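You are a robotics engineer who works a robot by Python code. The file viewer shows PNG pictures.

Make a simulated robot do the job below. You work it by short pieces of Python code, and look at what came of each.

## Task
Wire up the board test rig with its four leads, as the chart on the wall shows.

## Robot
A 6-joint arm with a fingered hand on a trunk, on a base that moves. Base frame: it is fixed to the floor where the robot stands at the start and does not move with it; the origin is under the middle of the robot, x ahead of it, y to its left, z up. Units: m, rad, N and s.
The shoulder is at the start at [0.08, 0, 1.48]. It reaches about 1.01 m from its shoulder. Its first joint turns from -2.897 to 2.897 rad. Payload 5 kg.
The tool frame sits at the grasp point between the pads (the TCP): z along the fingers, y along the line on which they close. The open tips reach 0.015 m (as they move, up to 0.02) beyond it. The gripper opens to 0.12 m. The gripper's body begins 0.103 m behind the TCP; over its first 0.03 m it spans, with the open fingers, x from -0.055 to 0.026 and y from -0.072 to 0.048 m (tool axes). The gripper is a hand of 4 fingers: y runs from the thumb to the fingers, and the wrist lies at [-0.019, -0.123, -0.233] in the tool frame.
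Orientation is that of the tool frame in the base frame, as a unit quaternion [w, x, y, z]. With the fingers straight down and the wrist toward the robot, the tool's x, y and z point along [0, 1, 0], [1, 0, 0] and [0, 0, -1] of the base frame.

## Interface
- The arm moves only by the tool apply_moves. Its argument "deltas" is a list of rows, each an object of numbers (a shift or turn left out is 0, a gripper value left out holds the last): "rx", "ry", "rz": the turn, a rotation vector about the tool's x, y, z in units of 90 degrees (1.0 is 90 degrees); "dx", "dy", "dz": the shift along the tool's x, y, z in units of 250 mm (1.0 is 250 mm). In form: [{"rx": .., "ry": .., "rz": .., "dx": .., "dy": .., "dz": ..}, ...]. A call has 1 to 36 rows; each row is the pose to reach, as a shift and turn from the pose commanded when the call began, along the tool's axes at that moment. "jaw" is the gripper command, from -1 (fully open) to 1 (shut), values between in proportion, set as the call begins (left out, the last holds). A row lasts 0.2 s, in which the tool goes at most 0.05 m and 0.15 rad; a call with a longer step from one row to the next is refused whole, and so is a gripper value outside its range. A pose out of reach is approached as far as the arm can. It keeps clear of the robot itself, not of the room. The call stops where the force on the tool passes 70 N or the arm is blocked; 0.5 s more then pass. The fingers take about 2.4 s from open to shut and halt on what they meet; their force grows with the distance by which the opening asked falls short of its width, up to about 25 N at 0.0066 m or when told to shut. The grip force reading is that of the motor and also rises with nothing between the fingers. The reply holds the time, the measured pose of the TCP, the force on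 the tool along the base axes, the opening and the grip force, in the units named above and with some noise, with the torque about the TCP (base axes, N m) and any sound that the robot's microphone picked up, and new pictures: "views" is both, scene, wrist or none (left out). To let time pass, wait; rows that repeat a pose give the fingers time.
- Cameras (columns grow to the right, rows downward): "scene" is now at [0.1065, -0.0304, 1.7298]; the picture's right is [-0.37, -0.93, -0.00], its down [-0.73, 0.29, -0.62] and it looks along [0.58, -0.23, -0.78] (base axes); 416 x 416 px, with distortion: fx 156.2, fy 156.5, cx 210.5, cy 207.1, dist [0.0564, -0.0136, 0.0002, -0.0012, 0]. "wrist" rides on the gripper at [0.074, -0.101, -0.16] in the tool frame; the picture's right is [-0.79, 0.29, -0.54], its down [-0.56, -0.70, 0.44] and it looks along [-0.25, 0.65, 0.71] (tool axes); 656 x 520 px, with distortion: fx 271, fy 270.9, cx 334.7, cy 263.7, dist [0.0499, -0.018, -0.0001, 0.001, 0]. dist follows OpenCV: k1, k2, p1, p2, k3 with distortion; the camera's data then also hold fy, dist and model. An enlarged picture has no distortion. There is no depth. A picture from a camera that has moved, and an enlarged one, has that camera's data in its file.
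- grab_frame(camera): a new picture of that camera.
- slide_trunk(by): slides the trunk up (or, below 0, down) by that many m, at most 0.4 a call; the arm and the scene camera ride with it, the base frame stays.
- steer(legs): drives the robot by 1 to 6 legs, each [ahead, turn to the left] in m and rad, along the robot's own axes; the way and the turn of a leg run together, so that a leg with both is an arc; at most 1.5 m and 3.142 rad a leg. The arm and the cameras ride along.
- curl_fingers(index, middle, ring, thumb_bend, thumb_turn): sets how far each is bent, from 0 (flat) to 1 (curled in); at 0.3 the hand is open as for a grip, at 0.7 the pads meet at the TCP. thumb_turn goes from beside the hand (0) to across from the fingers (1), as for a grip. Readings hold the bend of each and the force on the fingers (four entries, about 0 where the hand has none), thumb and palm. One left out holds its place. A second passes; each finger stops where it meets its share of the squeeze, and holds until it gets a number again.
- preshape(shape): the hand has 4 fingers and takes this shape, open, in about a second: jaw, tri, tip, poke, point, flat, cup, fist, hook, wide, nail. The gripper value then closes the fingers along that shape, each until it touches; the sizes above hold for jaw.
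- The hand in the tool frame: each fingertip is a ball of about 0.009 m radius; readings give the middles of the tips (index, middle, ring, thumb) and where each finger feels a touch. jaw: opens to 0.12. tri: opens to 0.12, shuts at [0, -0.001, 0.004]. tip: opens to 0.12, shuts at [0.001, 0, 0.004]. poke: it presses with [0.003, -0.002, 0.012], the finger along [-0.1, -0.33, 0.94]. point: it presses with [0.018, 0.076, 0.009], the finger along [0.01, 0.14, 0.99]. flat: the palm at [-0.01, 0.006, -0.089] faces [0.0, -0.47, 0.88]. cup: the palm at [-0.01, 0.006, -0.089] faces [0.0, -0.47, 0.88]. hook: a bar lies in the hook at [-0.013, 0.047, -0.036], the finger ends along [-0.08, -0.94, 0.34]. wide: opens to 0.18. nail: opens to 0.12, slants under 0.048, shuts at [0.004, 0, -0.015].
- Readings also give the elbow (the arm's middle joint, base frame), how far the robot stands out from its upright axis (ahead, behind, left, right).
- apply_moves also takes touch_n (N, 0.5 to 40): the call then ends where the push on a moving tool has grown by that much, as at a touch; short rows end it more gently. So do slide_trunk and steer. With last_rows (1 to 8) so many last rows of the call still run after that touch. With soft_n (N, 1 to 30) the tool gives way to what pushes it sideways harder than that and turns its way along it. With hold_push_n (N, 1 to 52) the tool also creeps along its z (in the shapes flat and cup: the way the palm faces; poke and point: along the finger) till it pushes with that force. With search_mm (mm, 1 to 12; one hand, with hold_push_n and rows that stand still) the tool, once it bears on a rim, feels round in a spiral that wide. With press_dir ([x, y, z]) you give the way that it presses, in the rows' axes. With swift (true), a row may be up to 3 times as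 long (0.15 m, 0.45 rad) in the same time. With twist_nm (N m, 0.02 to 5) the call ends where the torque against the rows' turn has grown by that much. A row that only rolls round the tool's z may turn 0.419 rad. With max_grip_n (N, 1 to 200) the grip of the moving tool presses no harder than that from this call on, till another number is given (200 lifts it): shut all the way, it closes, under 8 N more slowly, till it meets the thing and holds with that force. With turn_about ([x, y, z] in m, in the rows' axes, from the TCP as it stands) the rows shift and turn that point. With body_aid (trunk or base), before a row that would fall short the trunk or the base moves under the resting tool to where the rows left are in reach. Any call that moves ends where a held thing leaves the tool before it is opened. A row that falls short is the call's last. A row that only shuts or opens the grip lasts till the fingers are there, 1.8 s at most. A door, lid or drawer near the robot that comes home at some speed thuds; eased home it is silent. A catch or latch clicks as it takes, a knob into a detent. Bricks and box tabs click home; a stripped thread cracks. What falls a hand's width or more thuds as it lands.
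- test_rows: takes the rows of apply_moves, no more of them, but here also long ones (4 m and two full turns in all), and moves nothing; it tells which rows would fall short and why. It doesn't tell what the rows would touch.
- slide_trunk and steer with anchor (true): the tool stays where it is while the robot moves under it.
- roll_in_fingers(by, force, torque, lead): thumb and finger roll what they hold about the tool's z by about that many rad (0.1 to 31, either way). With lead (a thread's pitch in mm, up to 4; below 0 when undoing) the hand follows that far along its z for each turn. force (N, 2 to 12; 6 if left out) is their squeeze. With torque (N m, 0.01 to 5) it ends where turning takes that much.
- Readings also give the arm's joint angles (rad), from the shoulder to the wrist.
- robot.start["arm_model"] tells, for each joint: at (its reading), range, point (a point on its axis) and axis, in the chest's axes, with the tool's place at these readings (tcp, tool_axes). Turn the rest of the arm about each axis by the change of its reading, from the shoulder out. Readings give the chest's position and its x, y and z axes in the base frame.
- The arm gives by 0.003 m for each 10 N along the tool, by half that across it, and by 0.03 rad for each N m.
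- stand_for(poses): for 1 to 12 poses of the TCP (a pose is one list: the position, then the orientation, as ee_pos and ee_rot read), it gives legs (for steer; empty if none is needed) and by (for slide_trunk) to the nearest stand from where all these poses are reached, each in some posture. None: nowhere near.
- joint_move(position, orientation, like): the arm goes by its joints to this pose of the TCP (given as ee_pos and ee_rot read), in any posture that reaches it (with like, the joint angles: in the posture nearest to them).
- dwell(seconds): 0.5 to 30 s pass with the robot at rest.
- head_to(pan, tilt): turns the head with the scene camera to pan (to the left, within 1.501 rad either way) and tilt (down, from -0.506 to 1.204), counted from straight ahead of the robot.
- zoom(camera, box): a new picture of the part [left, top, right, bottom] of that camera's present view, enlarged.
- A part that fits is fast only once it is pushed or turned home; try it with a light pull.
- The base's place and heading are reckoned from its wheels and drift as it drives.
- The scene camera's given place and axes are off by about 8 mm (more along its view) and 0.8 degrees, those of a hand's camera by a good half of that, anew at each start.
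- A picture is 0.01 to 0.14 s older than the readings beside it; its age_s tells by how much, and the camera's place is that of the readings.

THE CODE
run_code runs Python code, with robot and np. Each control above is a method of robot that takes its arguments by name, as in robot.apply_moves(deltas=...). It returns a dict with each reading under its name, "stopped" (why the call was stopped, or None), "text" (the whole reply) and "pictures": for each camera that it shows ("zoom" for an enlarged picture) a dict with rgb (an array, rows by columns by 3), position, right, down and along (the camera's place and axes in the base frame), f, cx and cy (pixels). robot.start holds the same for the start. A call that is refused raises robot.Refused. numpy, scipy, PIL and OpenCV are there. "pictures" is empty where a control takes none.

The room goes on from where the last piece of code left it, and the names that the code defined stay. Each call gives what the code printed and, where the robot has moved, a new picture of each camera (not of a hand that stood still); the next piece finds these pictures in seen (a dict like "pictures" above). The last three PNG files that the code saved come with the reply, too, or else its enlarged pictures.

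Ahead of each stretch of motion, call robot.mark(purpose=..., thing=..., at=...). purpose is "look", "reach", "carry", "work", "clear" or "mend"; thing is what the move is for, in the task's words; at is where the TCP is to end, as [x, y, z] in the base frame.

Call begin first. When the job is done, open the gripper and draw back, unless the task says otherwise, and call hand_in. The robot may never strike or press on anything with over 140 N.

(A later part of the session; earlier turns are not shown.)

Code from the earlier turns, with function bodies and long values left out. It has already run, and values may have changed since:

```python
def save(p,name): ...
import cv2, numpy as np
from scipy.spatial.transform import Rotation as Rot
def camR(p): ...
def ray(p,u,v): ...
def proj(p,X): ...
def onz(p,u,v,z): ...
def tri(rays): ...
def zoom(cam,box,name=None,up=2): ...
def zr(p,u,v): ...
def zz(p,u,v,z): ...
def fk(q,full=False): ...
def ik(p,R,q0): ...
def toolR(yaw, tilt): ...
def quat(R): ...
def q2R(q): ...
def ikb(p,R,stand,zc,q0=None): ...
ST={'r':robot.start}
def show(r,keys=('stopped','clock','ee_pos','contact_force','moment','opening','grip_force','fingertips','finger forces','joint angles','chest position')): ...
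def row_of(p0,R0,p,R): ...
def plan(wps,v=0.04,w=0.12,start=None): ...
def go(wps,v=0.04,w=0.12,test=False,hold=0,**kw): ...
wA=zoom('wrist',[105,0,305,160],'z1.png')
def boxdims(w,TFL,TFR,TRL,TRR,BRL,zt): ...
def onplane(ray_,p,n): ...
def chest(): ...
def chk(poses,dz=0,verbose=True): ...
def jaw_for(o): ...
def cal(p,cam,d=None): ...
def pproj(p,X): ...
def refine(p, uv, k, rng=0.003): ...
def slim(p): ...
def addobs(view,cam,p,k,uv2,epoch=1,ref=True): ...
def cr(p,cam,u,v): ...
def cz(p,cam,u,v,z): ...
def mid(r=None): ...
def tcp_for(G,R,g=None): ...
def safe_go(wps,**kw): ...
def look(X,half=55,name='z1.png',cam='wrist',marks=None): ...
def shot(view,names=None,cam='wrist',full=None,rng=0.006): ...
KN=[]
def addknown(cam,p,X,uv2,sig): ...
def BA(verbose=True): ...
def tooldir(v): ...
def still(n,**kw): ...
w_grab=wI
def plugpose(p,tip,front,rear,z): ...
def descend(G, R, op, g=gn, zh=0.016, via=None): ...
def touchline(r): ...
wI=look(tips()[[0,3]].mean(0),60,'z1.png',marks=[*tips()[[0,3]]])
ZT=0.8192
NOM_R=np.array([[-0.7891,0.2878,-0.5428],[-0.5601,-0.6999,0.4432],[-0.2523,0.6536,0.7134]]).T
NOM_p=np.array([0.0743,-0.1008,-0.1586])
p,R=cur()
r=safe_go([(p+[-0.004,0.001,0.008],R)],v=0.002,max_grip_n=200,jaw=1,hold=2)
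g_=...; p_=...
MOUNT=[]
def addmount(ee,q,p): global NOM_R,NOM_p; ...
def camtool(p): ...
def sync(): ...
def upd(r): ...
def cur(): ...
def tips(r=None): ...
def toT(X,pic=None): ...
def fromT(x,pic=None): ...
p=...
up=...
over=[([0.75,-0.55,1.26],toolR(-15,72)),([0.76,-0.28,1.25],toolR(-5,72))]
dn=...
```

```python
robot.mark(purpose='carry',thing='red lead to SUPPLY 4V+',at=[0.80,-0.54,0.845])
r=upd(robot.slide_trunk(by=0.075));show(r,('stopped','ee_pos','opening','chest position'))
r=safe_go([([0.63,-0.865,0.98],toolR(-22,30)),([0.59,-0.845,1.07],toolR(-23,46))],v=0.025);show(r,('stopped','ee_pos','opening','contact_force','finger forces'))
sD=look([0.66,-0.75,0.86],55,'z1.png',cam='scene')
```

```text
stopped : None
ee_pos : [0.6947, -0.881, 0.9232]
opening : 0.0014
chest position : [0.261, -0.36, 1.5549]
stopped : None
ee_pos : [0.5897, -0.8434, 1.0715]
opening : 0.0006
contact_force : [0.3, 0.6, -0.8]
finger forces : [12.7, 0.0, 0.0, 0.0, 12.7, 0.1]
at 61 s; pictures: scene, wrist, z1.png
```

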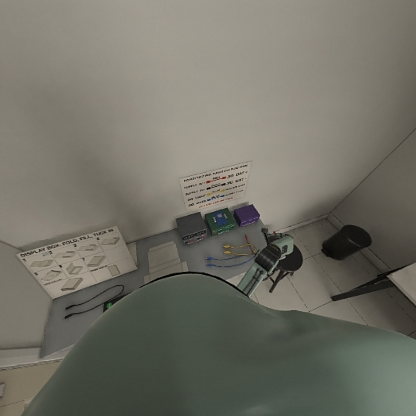

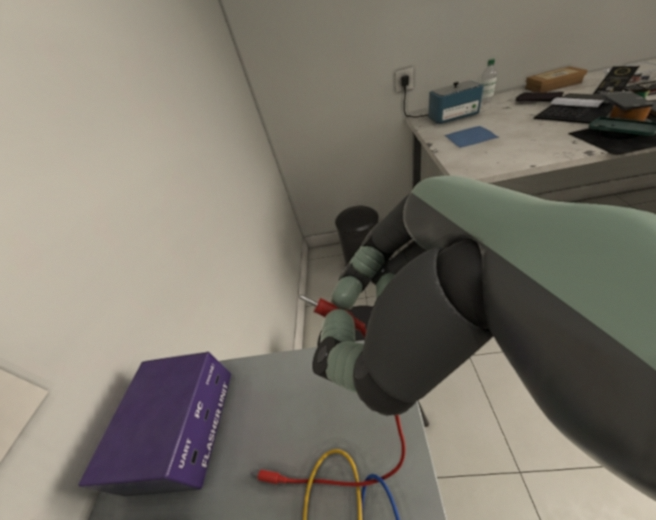

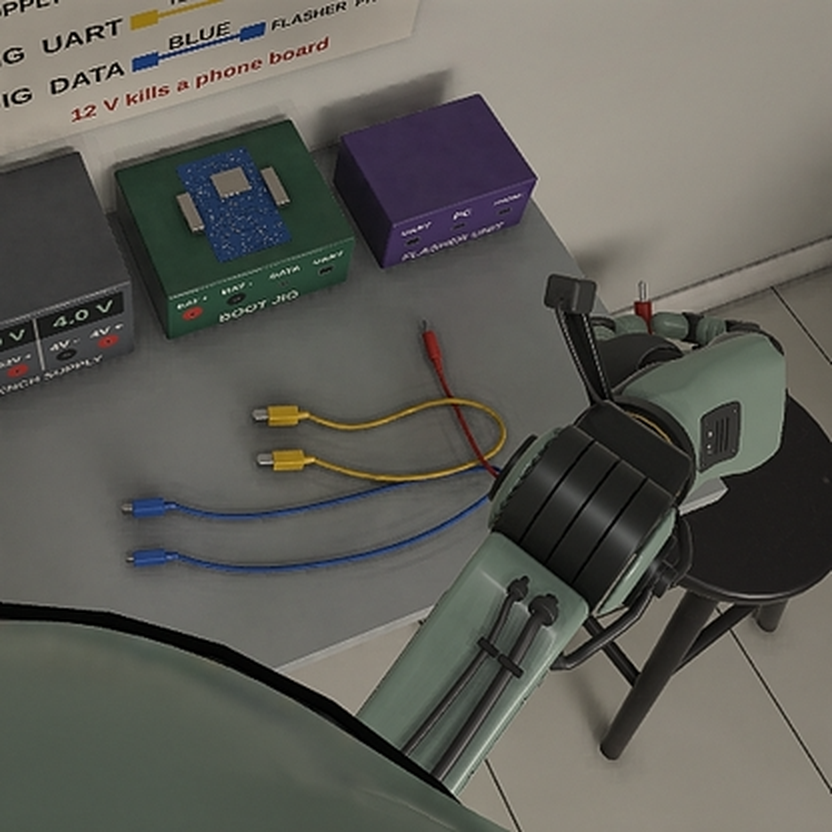

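```python
show(ST['r'],('fingertips','grip_force'));print(touchline(ST['r']))
wJ=look(tips()[[0,3]].mean(0),60,'z1.png',marks=[*tips()[[0,3]]])
sE=look(tips()[[0,3]].mean(0),18,'z2.png',cam='scene',marks=[*tips()[[0,3]]])
wK=zoom('wrist',[230,400,430,520],'z3.png')
```

```text
fingertips : [[0.0051, 0.0092, -0.0138], [-0.0108, -0.0024, -0.0701], [-0.0331, -0.0044, -0.0777], [0.0041, -0.0136, -0.0159]]
grip_force : 11.7
['touch: [[0.0018, 0.0016, -0.0078], -, -, [0.0023, -0.0066, -0.009]]']
at 61 s; pictures: z1.png, z2.png, z3.png
```

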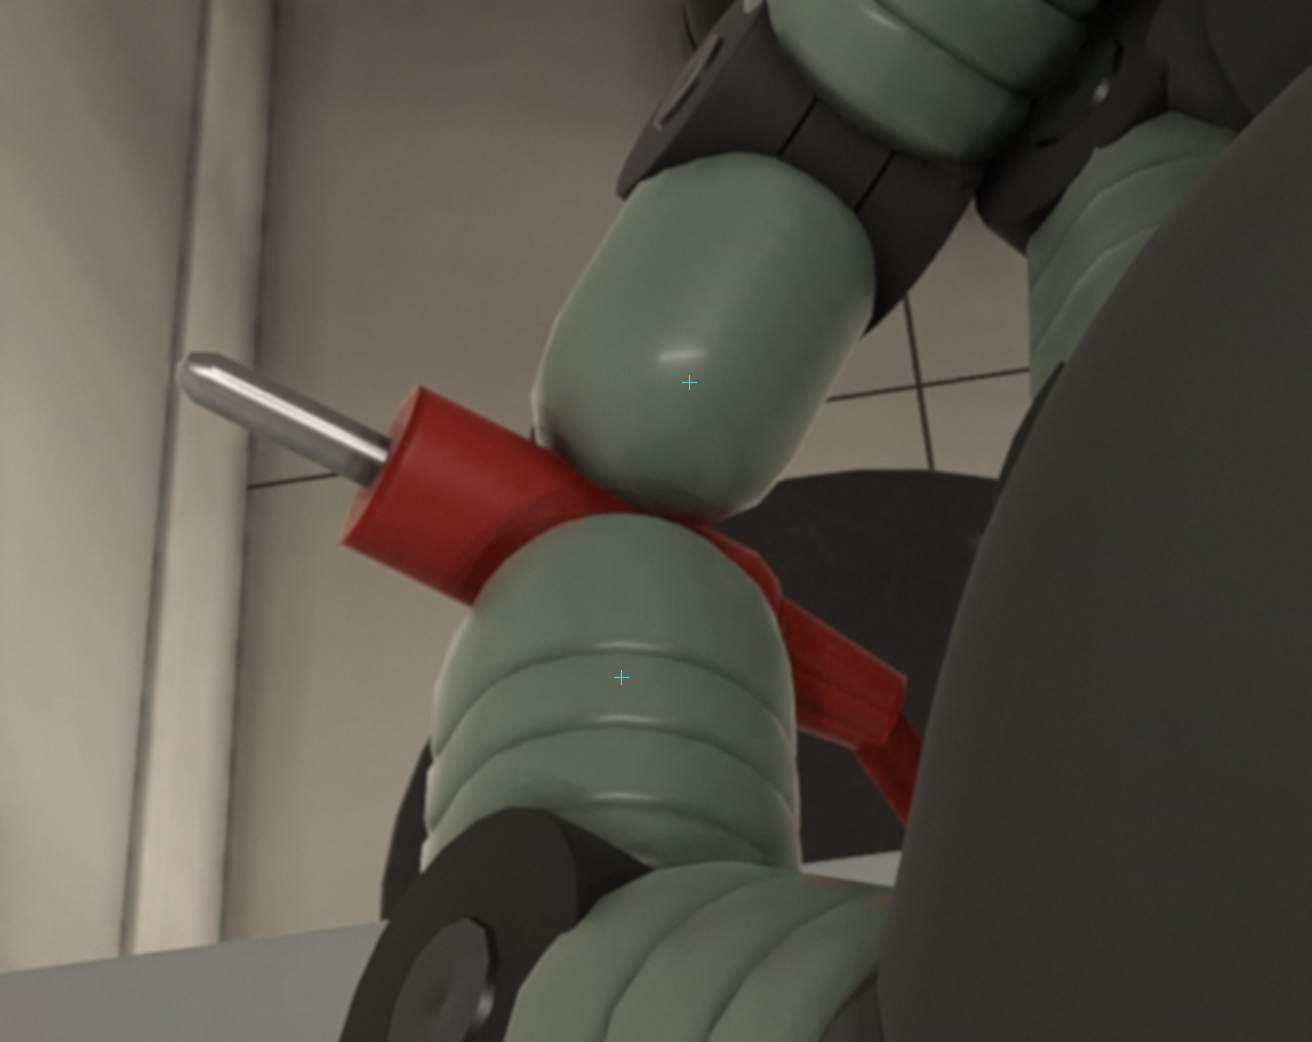

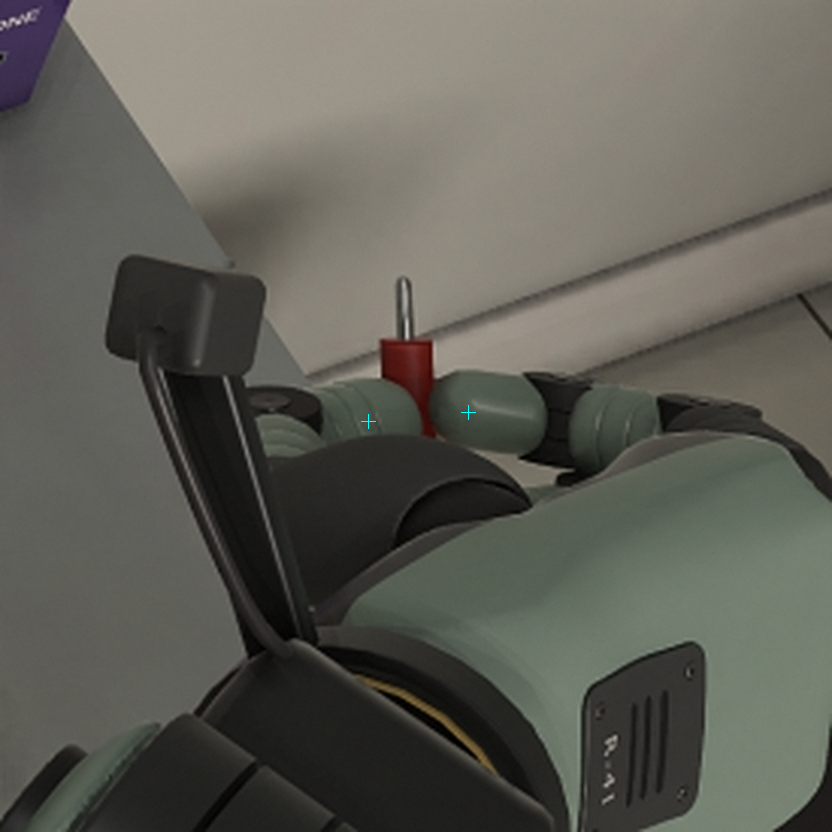

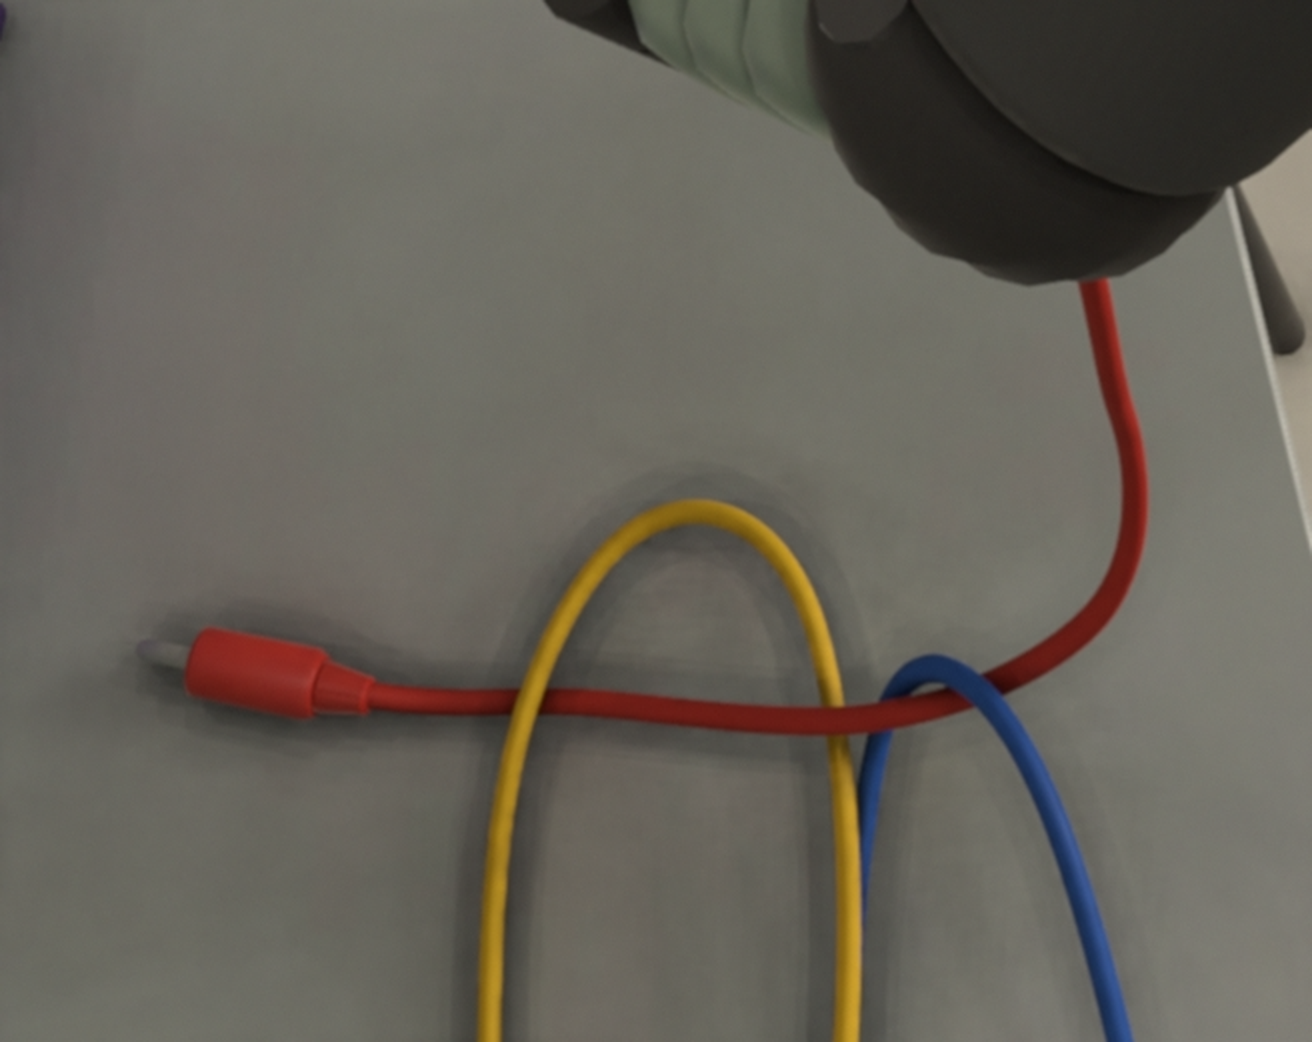

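```python
for nm,a,b in [('tip',(178,366),(403,277)),('front',(378,463),(406,342))]:
    X,e=tri([cr(wJ,'wrist',*a),cr(sE,'scene',*b)]);print(nm,toT(X,wJ),e)
addknown('scene',sE,tips()[0],(470,410),0.0012)
r=safe_go([([0.595,-0.77,1.11],toolR(-20,55)),([0.605,-0.745,1.16],toolR(-20,62))],v=0.02);show(r,('stopped','ee_pos','opening','contact_force','finger forces'));print(touchline(r))
sD=look([0.66,-0.72,0.86],45,'z1.png',cam='scene')
```

```text
tip [0.0312 0.001  0.0046] [0.0005, 0.0005]
front [0.0166 0.0016 0.0025] [0.0004, 0.0004]
stopped : None
ee_pos : [0.6042, -0.7453, 1.1596]
opening : 0.0007
contact_force : [0.3, -0.5, -0.5]
finger forces : [12.7, 0.0, 0.0, 0.0, 12.9, 0.0]
['touch: [[0.0017, 0.0023, -0.008], -, -, [0.0031, -0.0073, -0.0102]]']
at 63 s; pictures: scene, wrist, z1.png
```

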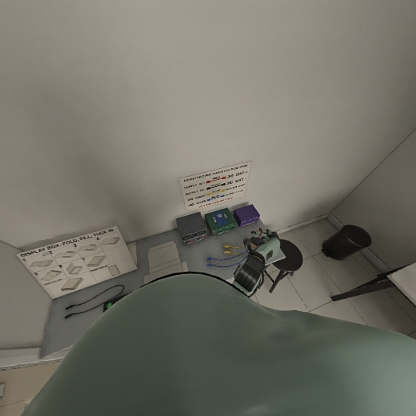

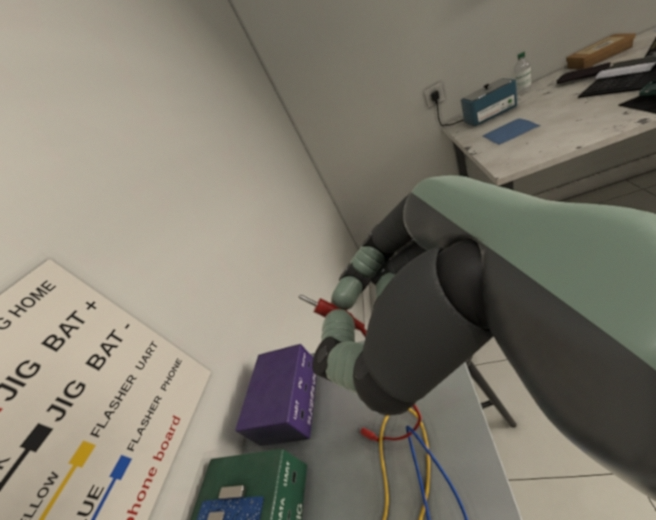

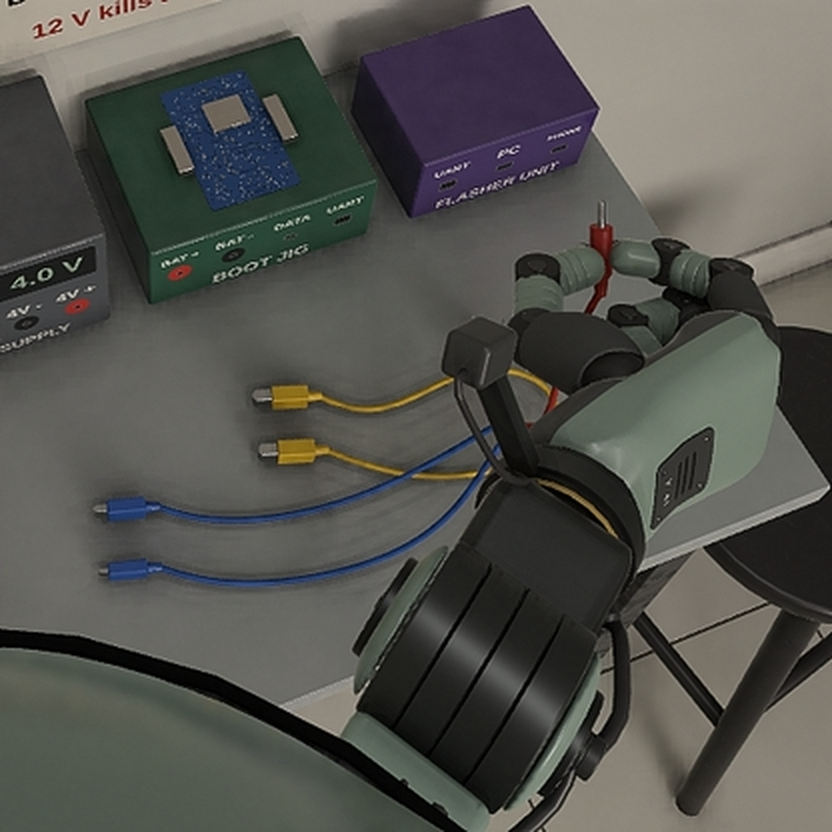

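```python
wK=zoom('wrist',[330,400,480,520],'z1.png')
wJ2=look(tips()[[0,3]].mean(0),60,'z2.png',marks=[*tips()[[0,3]]])
sE2=look(tips()[[0,3]].mean(0),18,'z3.png',cam='scene',marks=[*tips()[[0,3]]])
```

```text
at 63 s; pictures: z1.png, z2.png, z3.png
```

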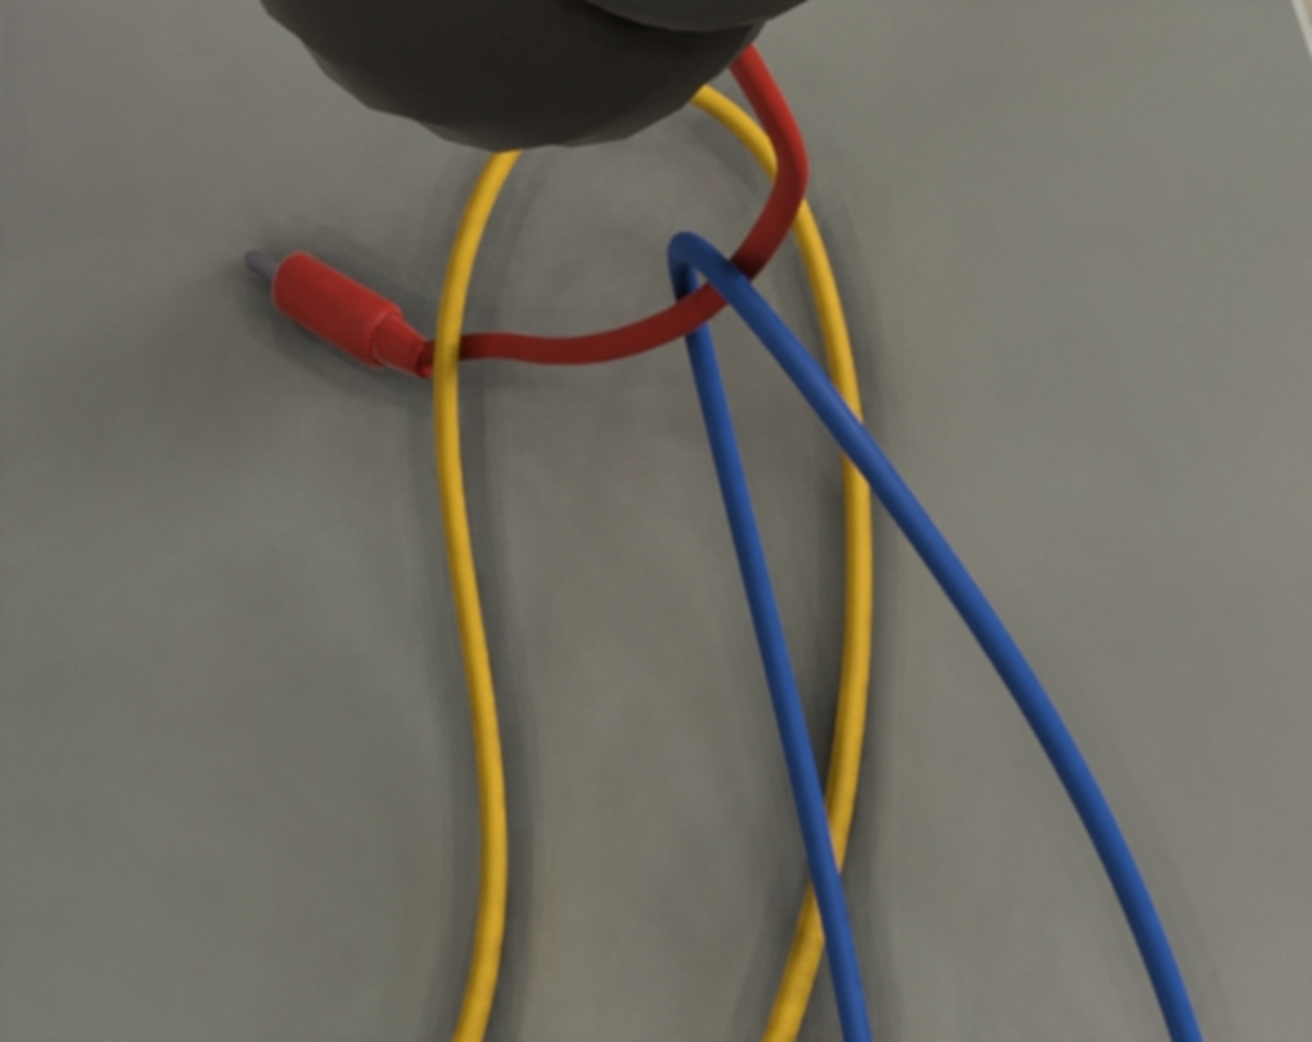

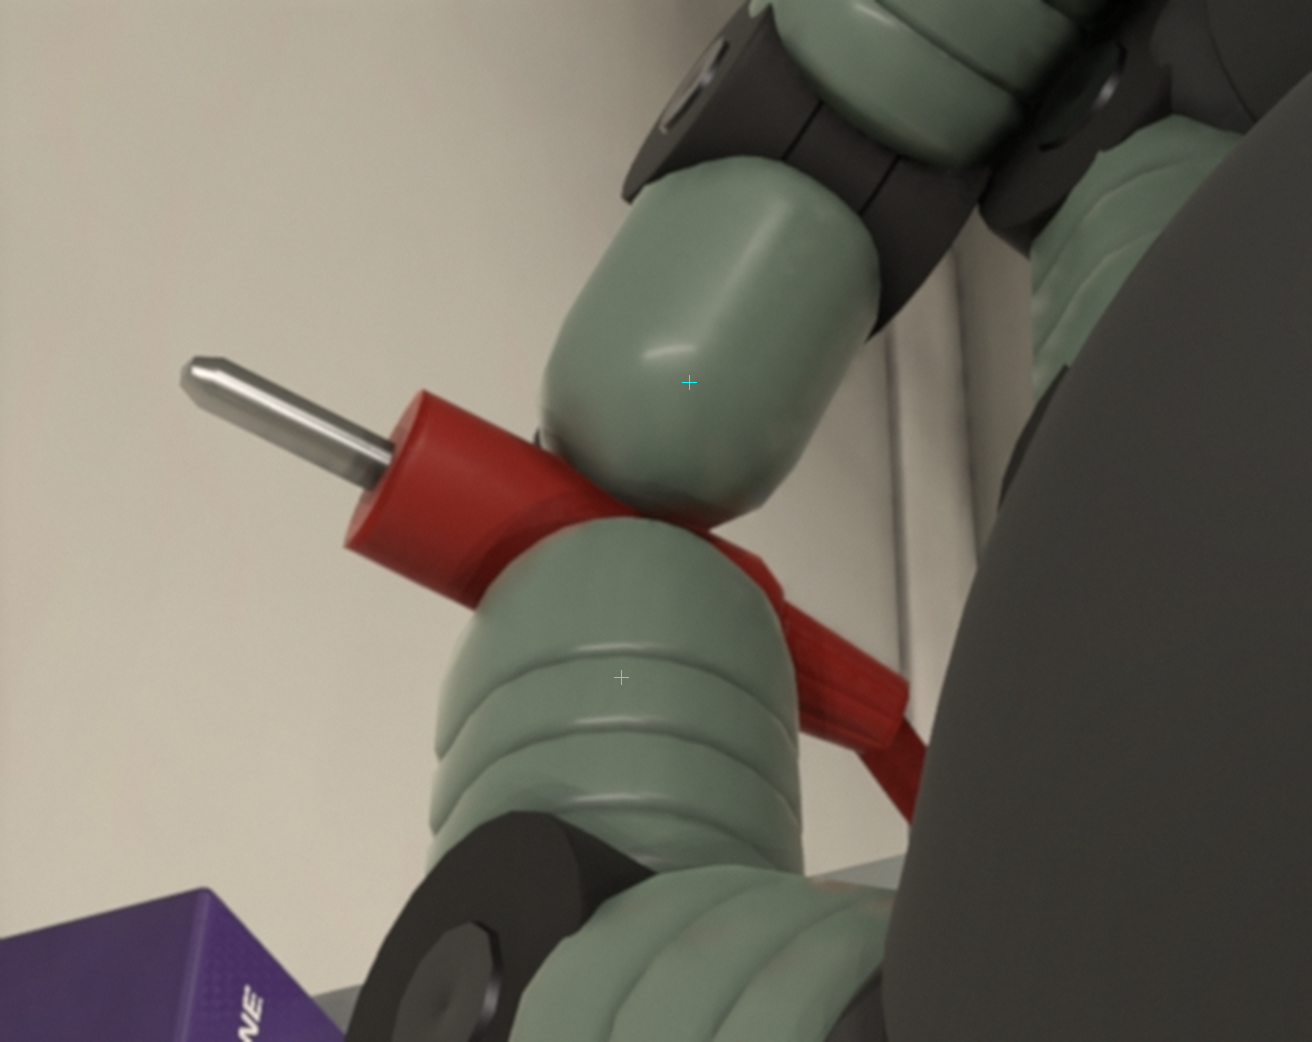

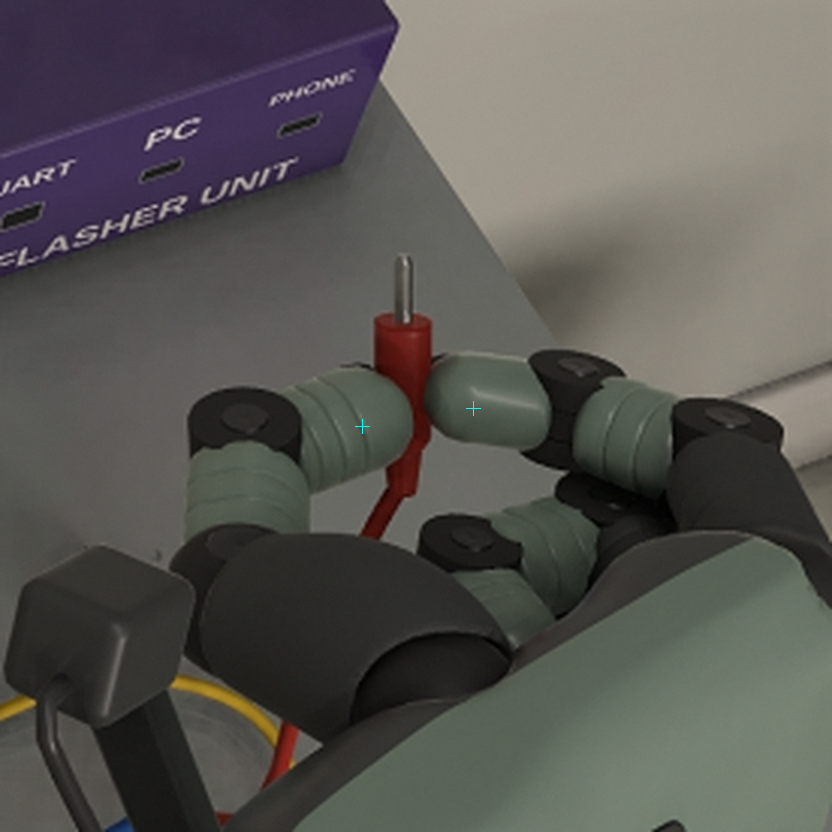

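```python
for nm,a,b in [('tip',(181,369),(403,254)),('front',(382,467),(403,322)),('tail',(884,719),(402,492))]:
    X,e=tri([cr(wJ2,'wrist',*a),cr(sE2,'scene',*b)]);print(nm,toT(X,wJ2),e)
r=safe_go([([0.62,-0.745,1.21],toolR(-20,68)),([0.64,-0.74,1.255],toolR(-20,72))],v=0.013);show(r,('stopped','ee_pos','opening','contact_force','finger forces'));print(touchline(r))
sD=look([0.66,-0.72,0.86],45,'z1.png',cam='scene')
wK=zoom('wrist',[330,400,480,520],'z2.png')
```

```text
tip [ 0.0326 -0.0017  0.0009] [0.0002, 0.0002]
front [ 0.0186 -0.0015 -0.0019] [0.0002, 0.0002]
tail [-0.0182 -0.0008 -0.008 ] [0.0006, 0.0006]
stopped : None
ee_pos : [0.6413, -0.7402, 1.2561]
opening : 0.0007
contact_force : [-0.2, 0.4, -1.1]
finger forces : [12.4, 0.0, 0.1, 0.0, 12.4, 0.0]
['touch: [[0.001, 0.002, -0.0086], -, -, [0.0025, -0.0067, -0.0103]]']
at 66 s; pictures: scene, wrist, z1.png, z2.png
```

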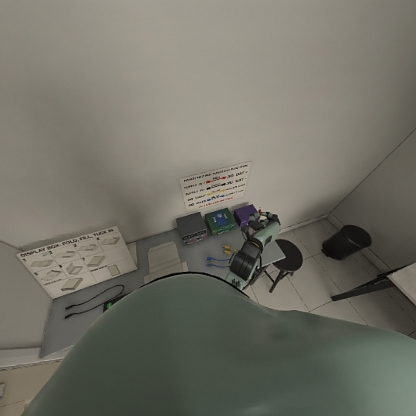

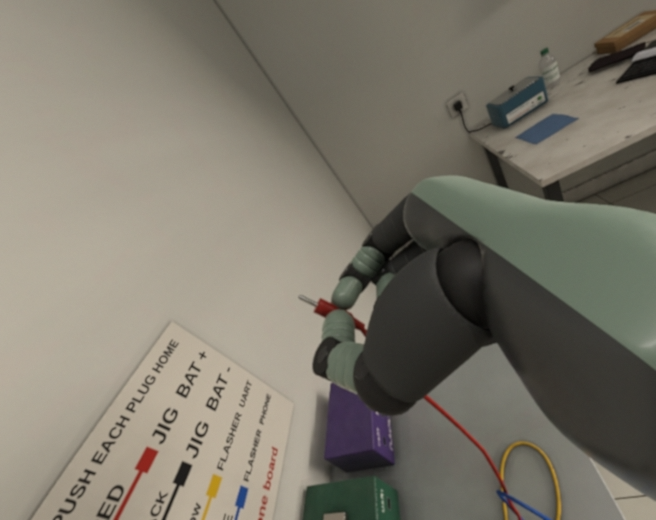

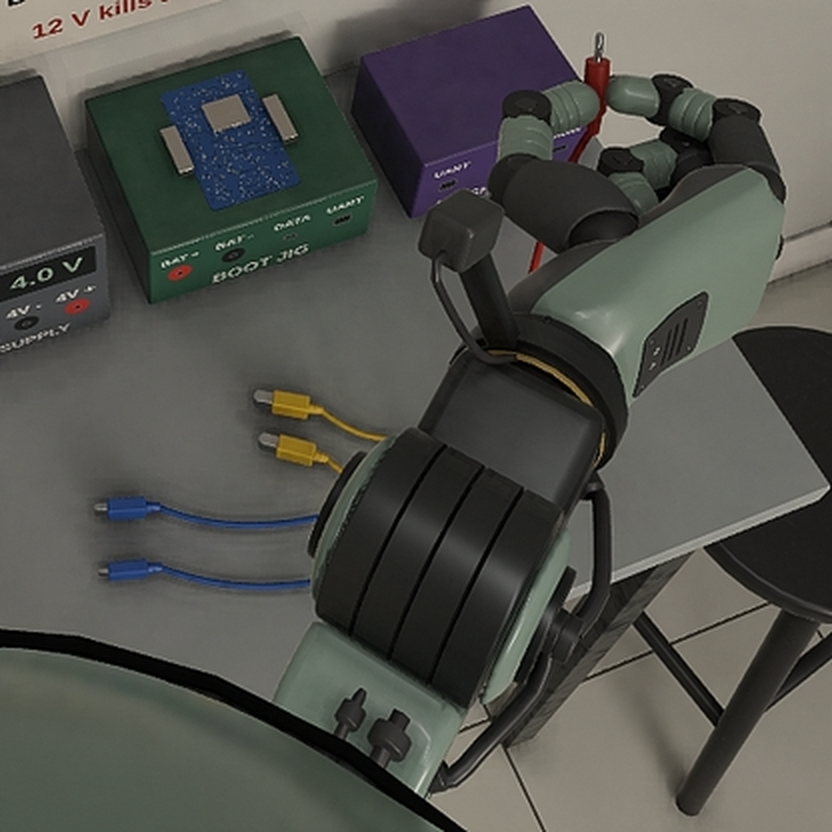

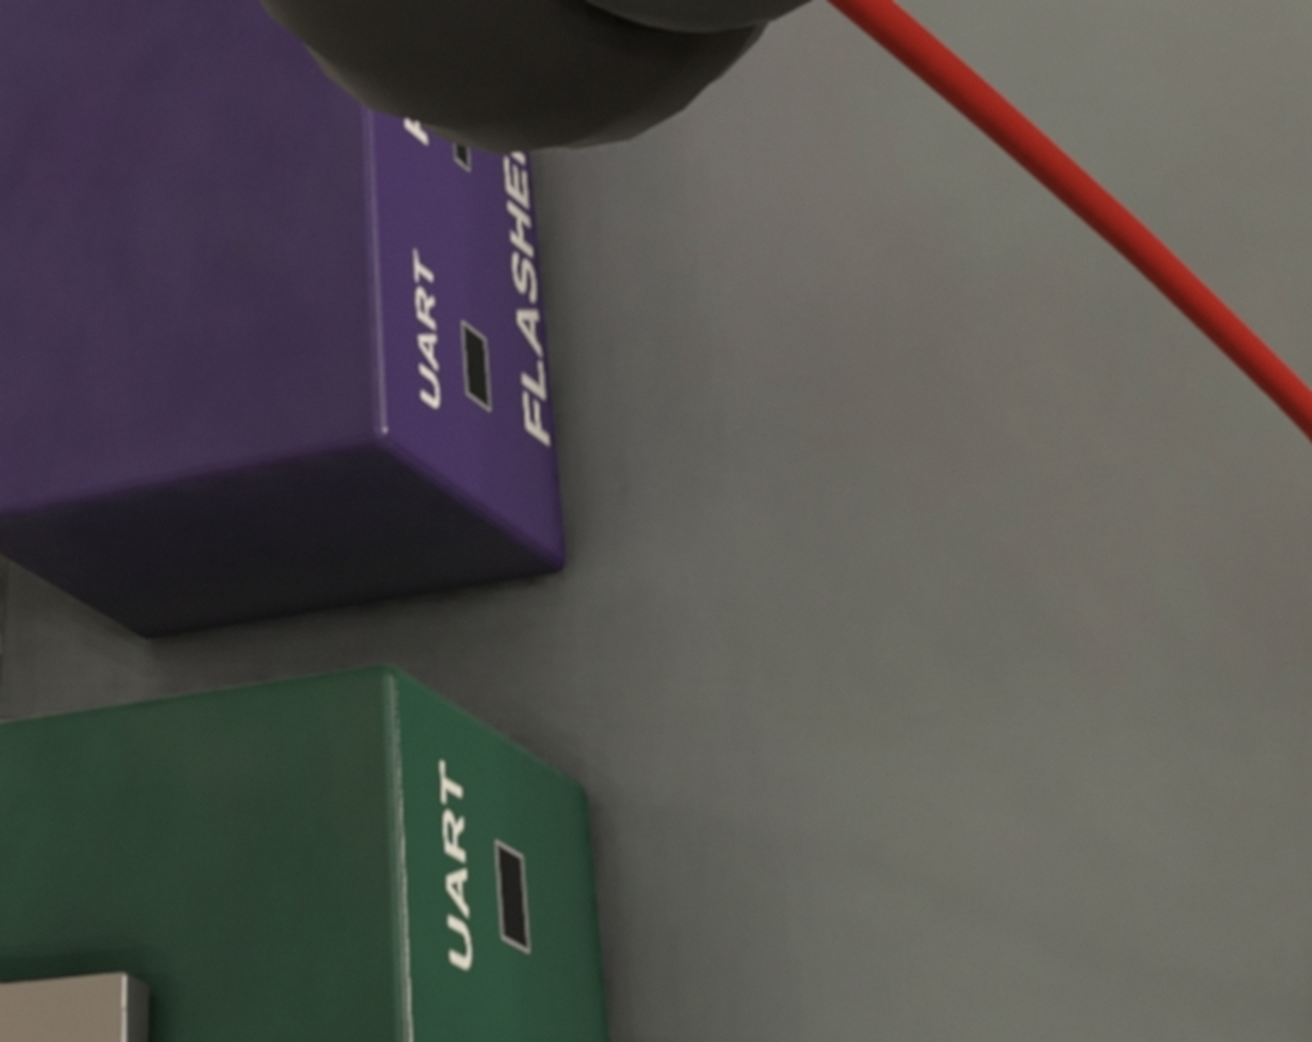

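```python
wK=zoom('wrist',[465,425,585,520],'z1.png')
shot('w5',names=['FU','UART'])
wJ3=look(tips()[[0,3]].mean(0),60,'z2.png')
sE3=look(tips()[[0,3]].mean(0),18,'z3.png',cam='scene',marks=[*tips()[[0,3]]])
```

```text
w5 {'FU': (0.98, 0.0063, [9.7, 13.3])}
at 67 s; pictures: z1.png, z2.png, z3.png
```

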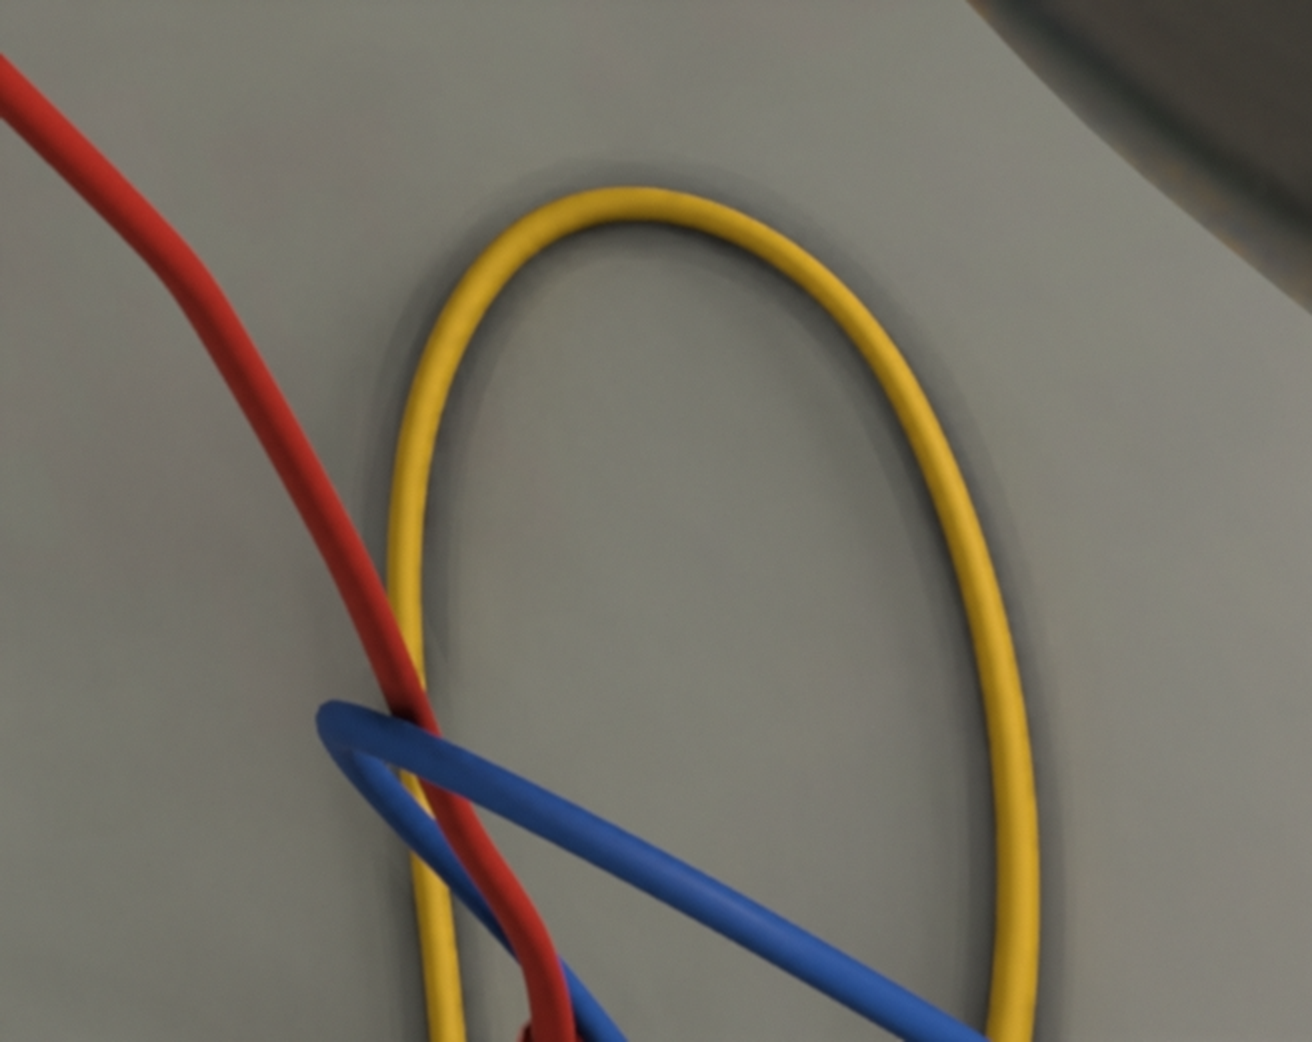

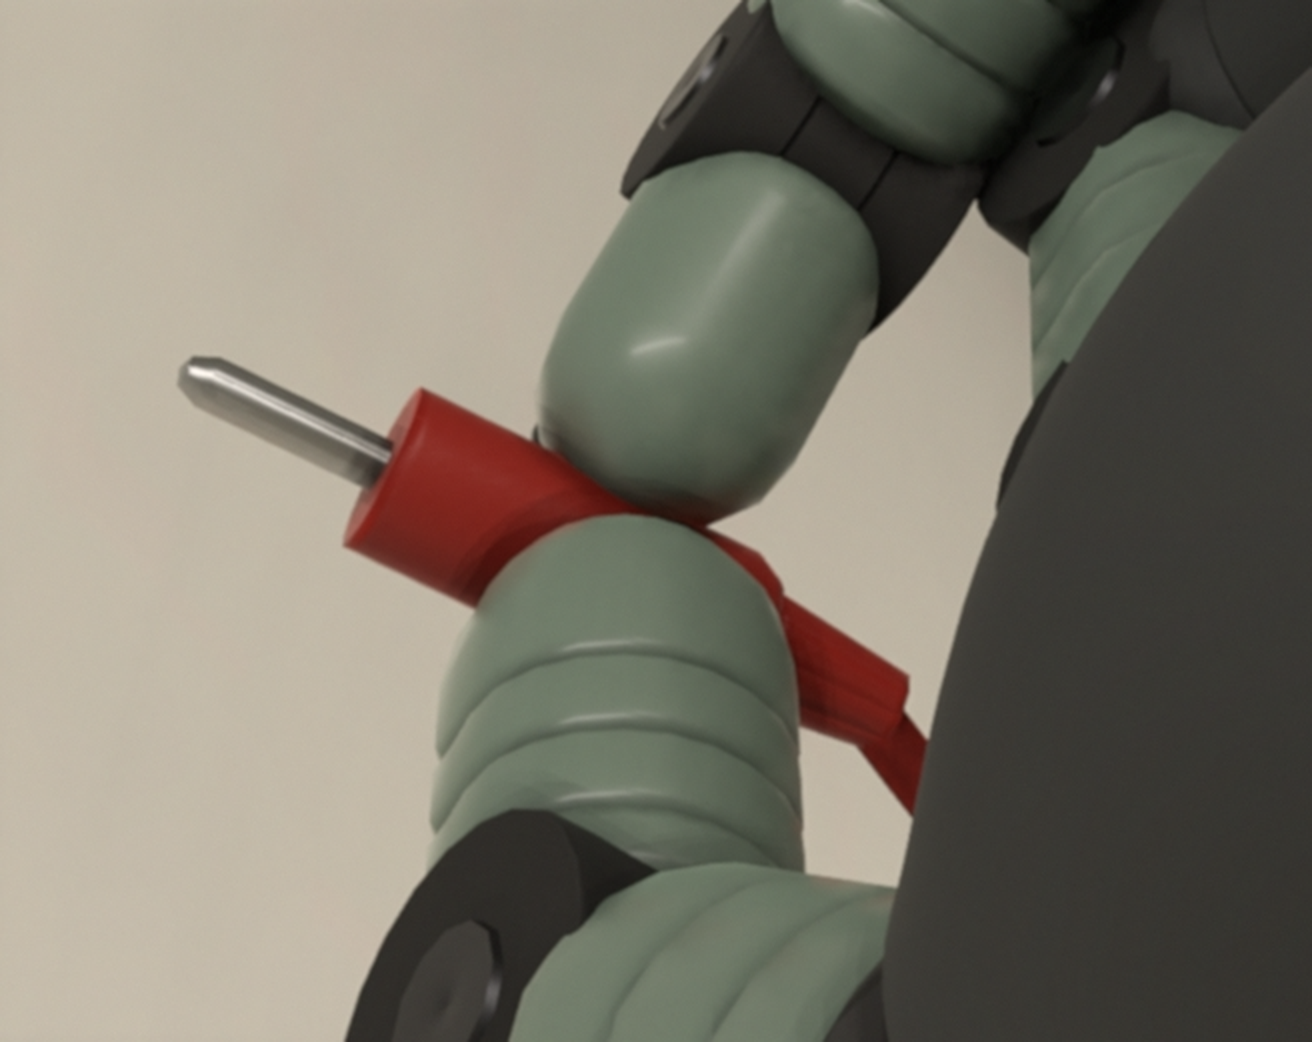

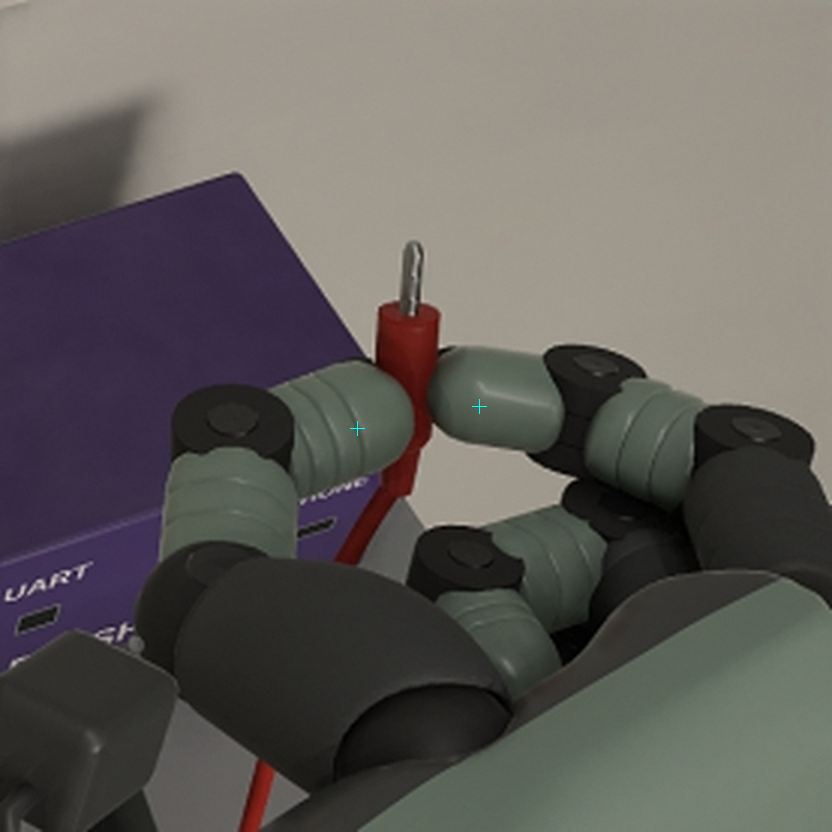

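```python
INH=[]
for nm,a,b in [('tip',(179,369),(414,240)),('front',(380,465),(409,313)),('tail',(884,715),(397,492))]:
    X,e=tri([cr(wJ3,'wrist',*a),cr(sE3,'scene',*b)]);print(nm,toT(X,wJ3),e)
wps=[([0.615,-0.70,1.255],toolR(-28,58)),([0.61,-0.66,1.25],toolR(-32,52))]
chk(plan(wps))
r=safe_go(wps,v=0.02);show(r,('stopped','ee_pos','opening','contact_force','finger forces'));print(touchline(r))
sD=look([0.64,-0.66,0.86],45,'z1.png',cam='scene')
wK=look([0.61,-0.66,0.87],80,'z2.png')
```

```text
tip [ 0.0323 -0.0016  0.0017] [0.0002, 0.0002]
front [ 0.0184 -0.0016 -0.0018] [0.0002, 0.0002]
tail [-0.019  -0.0003 -0.0075] [0.0003, 0.0003]
n 5 worst 0.0299 min [ 0.4  -0.29  2.48 -0.79 -1.5   1.47] max [ 0.9  -0.25  2.57 -0.14 -0.92  1.75] end [ 0.4  -0.25  2.57 -0.79 -1.5   1.75]
would fall short: row 3, 4, 5 (row 3: joint 3 at its end (1 is at the shoulder); short by 0.02 m and 0.087 rad; no clear posture reaches the last pose from here; it does with the base -0.1 m ahead and 0.0 to the left; it does with the tool turned by [-0.14, 0.087, -0.209] rad about the base axes; with body_aid the robot looks for a place from which the rows are in reach)
fingertips at the last pose, as now bent (base frame): [[0.598, -0.663, 1.263], [0.558, -0.625, 1.285], [0.542, -0.612, 1.273], [0.608, -0.642, 1.263]]
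Traceback (most recent call last):
  File "code36", line 7, in <module>
    r=safe_go(wps,v=0.02);show(r,('stopped','ee_pos','opening','contact_force','finger forces'));print(touchline(r))
  File "code15", line 17, in safe_go
    if 'every row is in reach' not in t: raise RuntimeError('not reachable')
                                         ^^^^^^^^^^^^^^^^^^^^^^^^^^^^^^^^^^^
RuntimeError: not reachable
at 67 s; pictures: scene, wrist
```

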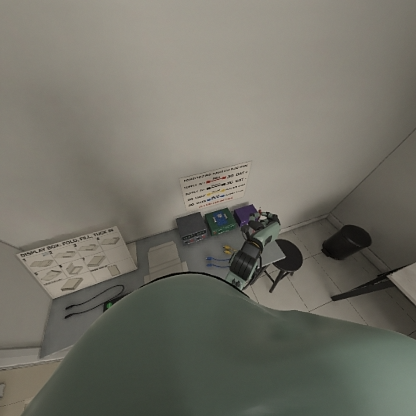

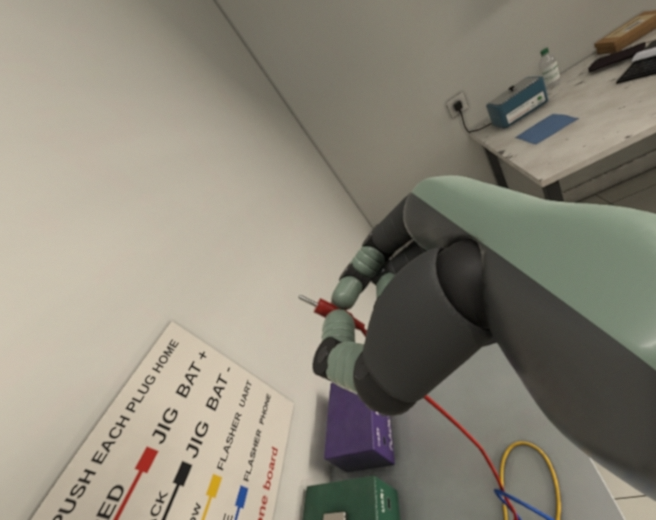

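```python
st,zc=chest();q0=np.array(ST['r']['joint angles'])
for P in ([0.62,-0.70,1.25],[0.63,-0.66,1.25]):
  for yw in (-20,-5,10,25):
    out=[]
    for t in (35,45,55,65):
        q,e=ikb(P,toolR(yw,t),st,zc,q0);out.append((t,round(e,3),round(q[3],2),round(q[5],2)))
    print(P,yw,[tuple(map(float,o)) for o in out])
```

```text
[0.62, -0.7, 1.25] -20 [(35.0, 0.015, 2.57, -1.83), (45.0, 0.023, 2.57, -1.54), (55.0, 0.018, 2.57, -1.22), (65.0, 0.002, 2.57, -0.98)]
[0.62, -0.7, 1.25] -5 [(35.0, 0.017, 2.57, -1.77), (45.0, 0.017, 2.57, -1.52), (55.0, 0.007, 2.57, -1.3), (65.0, 0.0, 2.53, -1.08)]
[0.62, -0.7, 1.25] 10 [(35.0, 0.0, 2.56, -1.81), (45.0, 0.0, 2.54, -1.64), (55.0, 0.0, 2.49, -1.47), (65.0, 0.0, 2.42, -1.32)]
[0.62, -0.7, 1.25] 25 [(35.0, 0.0, 2.46, -1.86), (45.0, 0.0, 2.41, -1.75), (55.0, 0.0, 2.35, -1.64), (65.0, 0.0, 2.27, -1.54)]
[0.63, -0.66, 1.25] -20 [(35.0, 0.028, 2.57, -1.86), (45.0, 0.037, 2.57, -1.54), (55.0, 0.031, 2.57, -1.19), (65.0, 0.014, 2.57, -0.93)]
[0.63, -0.66, 1.25] -5 [(35.0, 0.038, 2.57, -1.77), (45.0, 0.04, 2.57, -1.44), (55.0, 0.028, 2.57, -1.17), (65.0, 0.008, 2.57, -0.98)]
[0.63, -0.66, 1.25] 10 [(35.0, 0.025, 2.57, -1.79), (45.0, 0.017, 2.57, -1.59), (55.0, 0.003, 2.57, -1.42), (65.0, 0.0, 2.5, -1.26)]
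[0.63, -0.66, 1.25] 25 [(35.0, 0.0, 2.56, -1.86), (45.0, 0.0, 2.51, -1.73), (55.0, 0.0, 2.44, -1.61), (65.0, 0.0, 2.37, -1.5)]
at 67 s; pictures: none, as the robot has not moved
```

```python
wps=[([0.625,-0.715,1.255],toolR(8,62)),([0.615,-0.675,1.255],toolR(28,50))]
chk(plan(wps))
r=safe_go(wps,v=0.02,w=0.1);show(r,('stopped','ee_pos','opening','contact_force','finger forces'));print(touchline(r))
sD=look([0.64,-0.66,0.86],45,'z1.png',cam='scene')
wK=look([0.61,-0.66,0.87],80,'z2.png')
```

```text
n 10 worst 0.0 min [ 0.97 -0.28  2.43  0.05 -1.74  0.49] max [ 1.37  0.04  2.46  0.9  -0.86  1.32] end [ 1.37  0.04  2.43  0.9  -1.74  0.49]
stopped : None
ee_pos : [0.6149, -0.6746, 1.256]
opening : 0.0001
contact_force : [-0.6, -0.3, -0.4]
finger forces : [14.9, 0.0, 0.0, 0.1, 16.3, 0.0]
['touch: [[0.0028, 0.0024, -0.0082], -, -, [-0.0005, -0.0075, -0.0091]]']
at 70 s; pictures: scene, wrist, z1.png, z2.png
```

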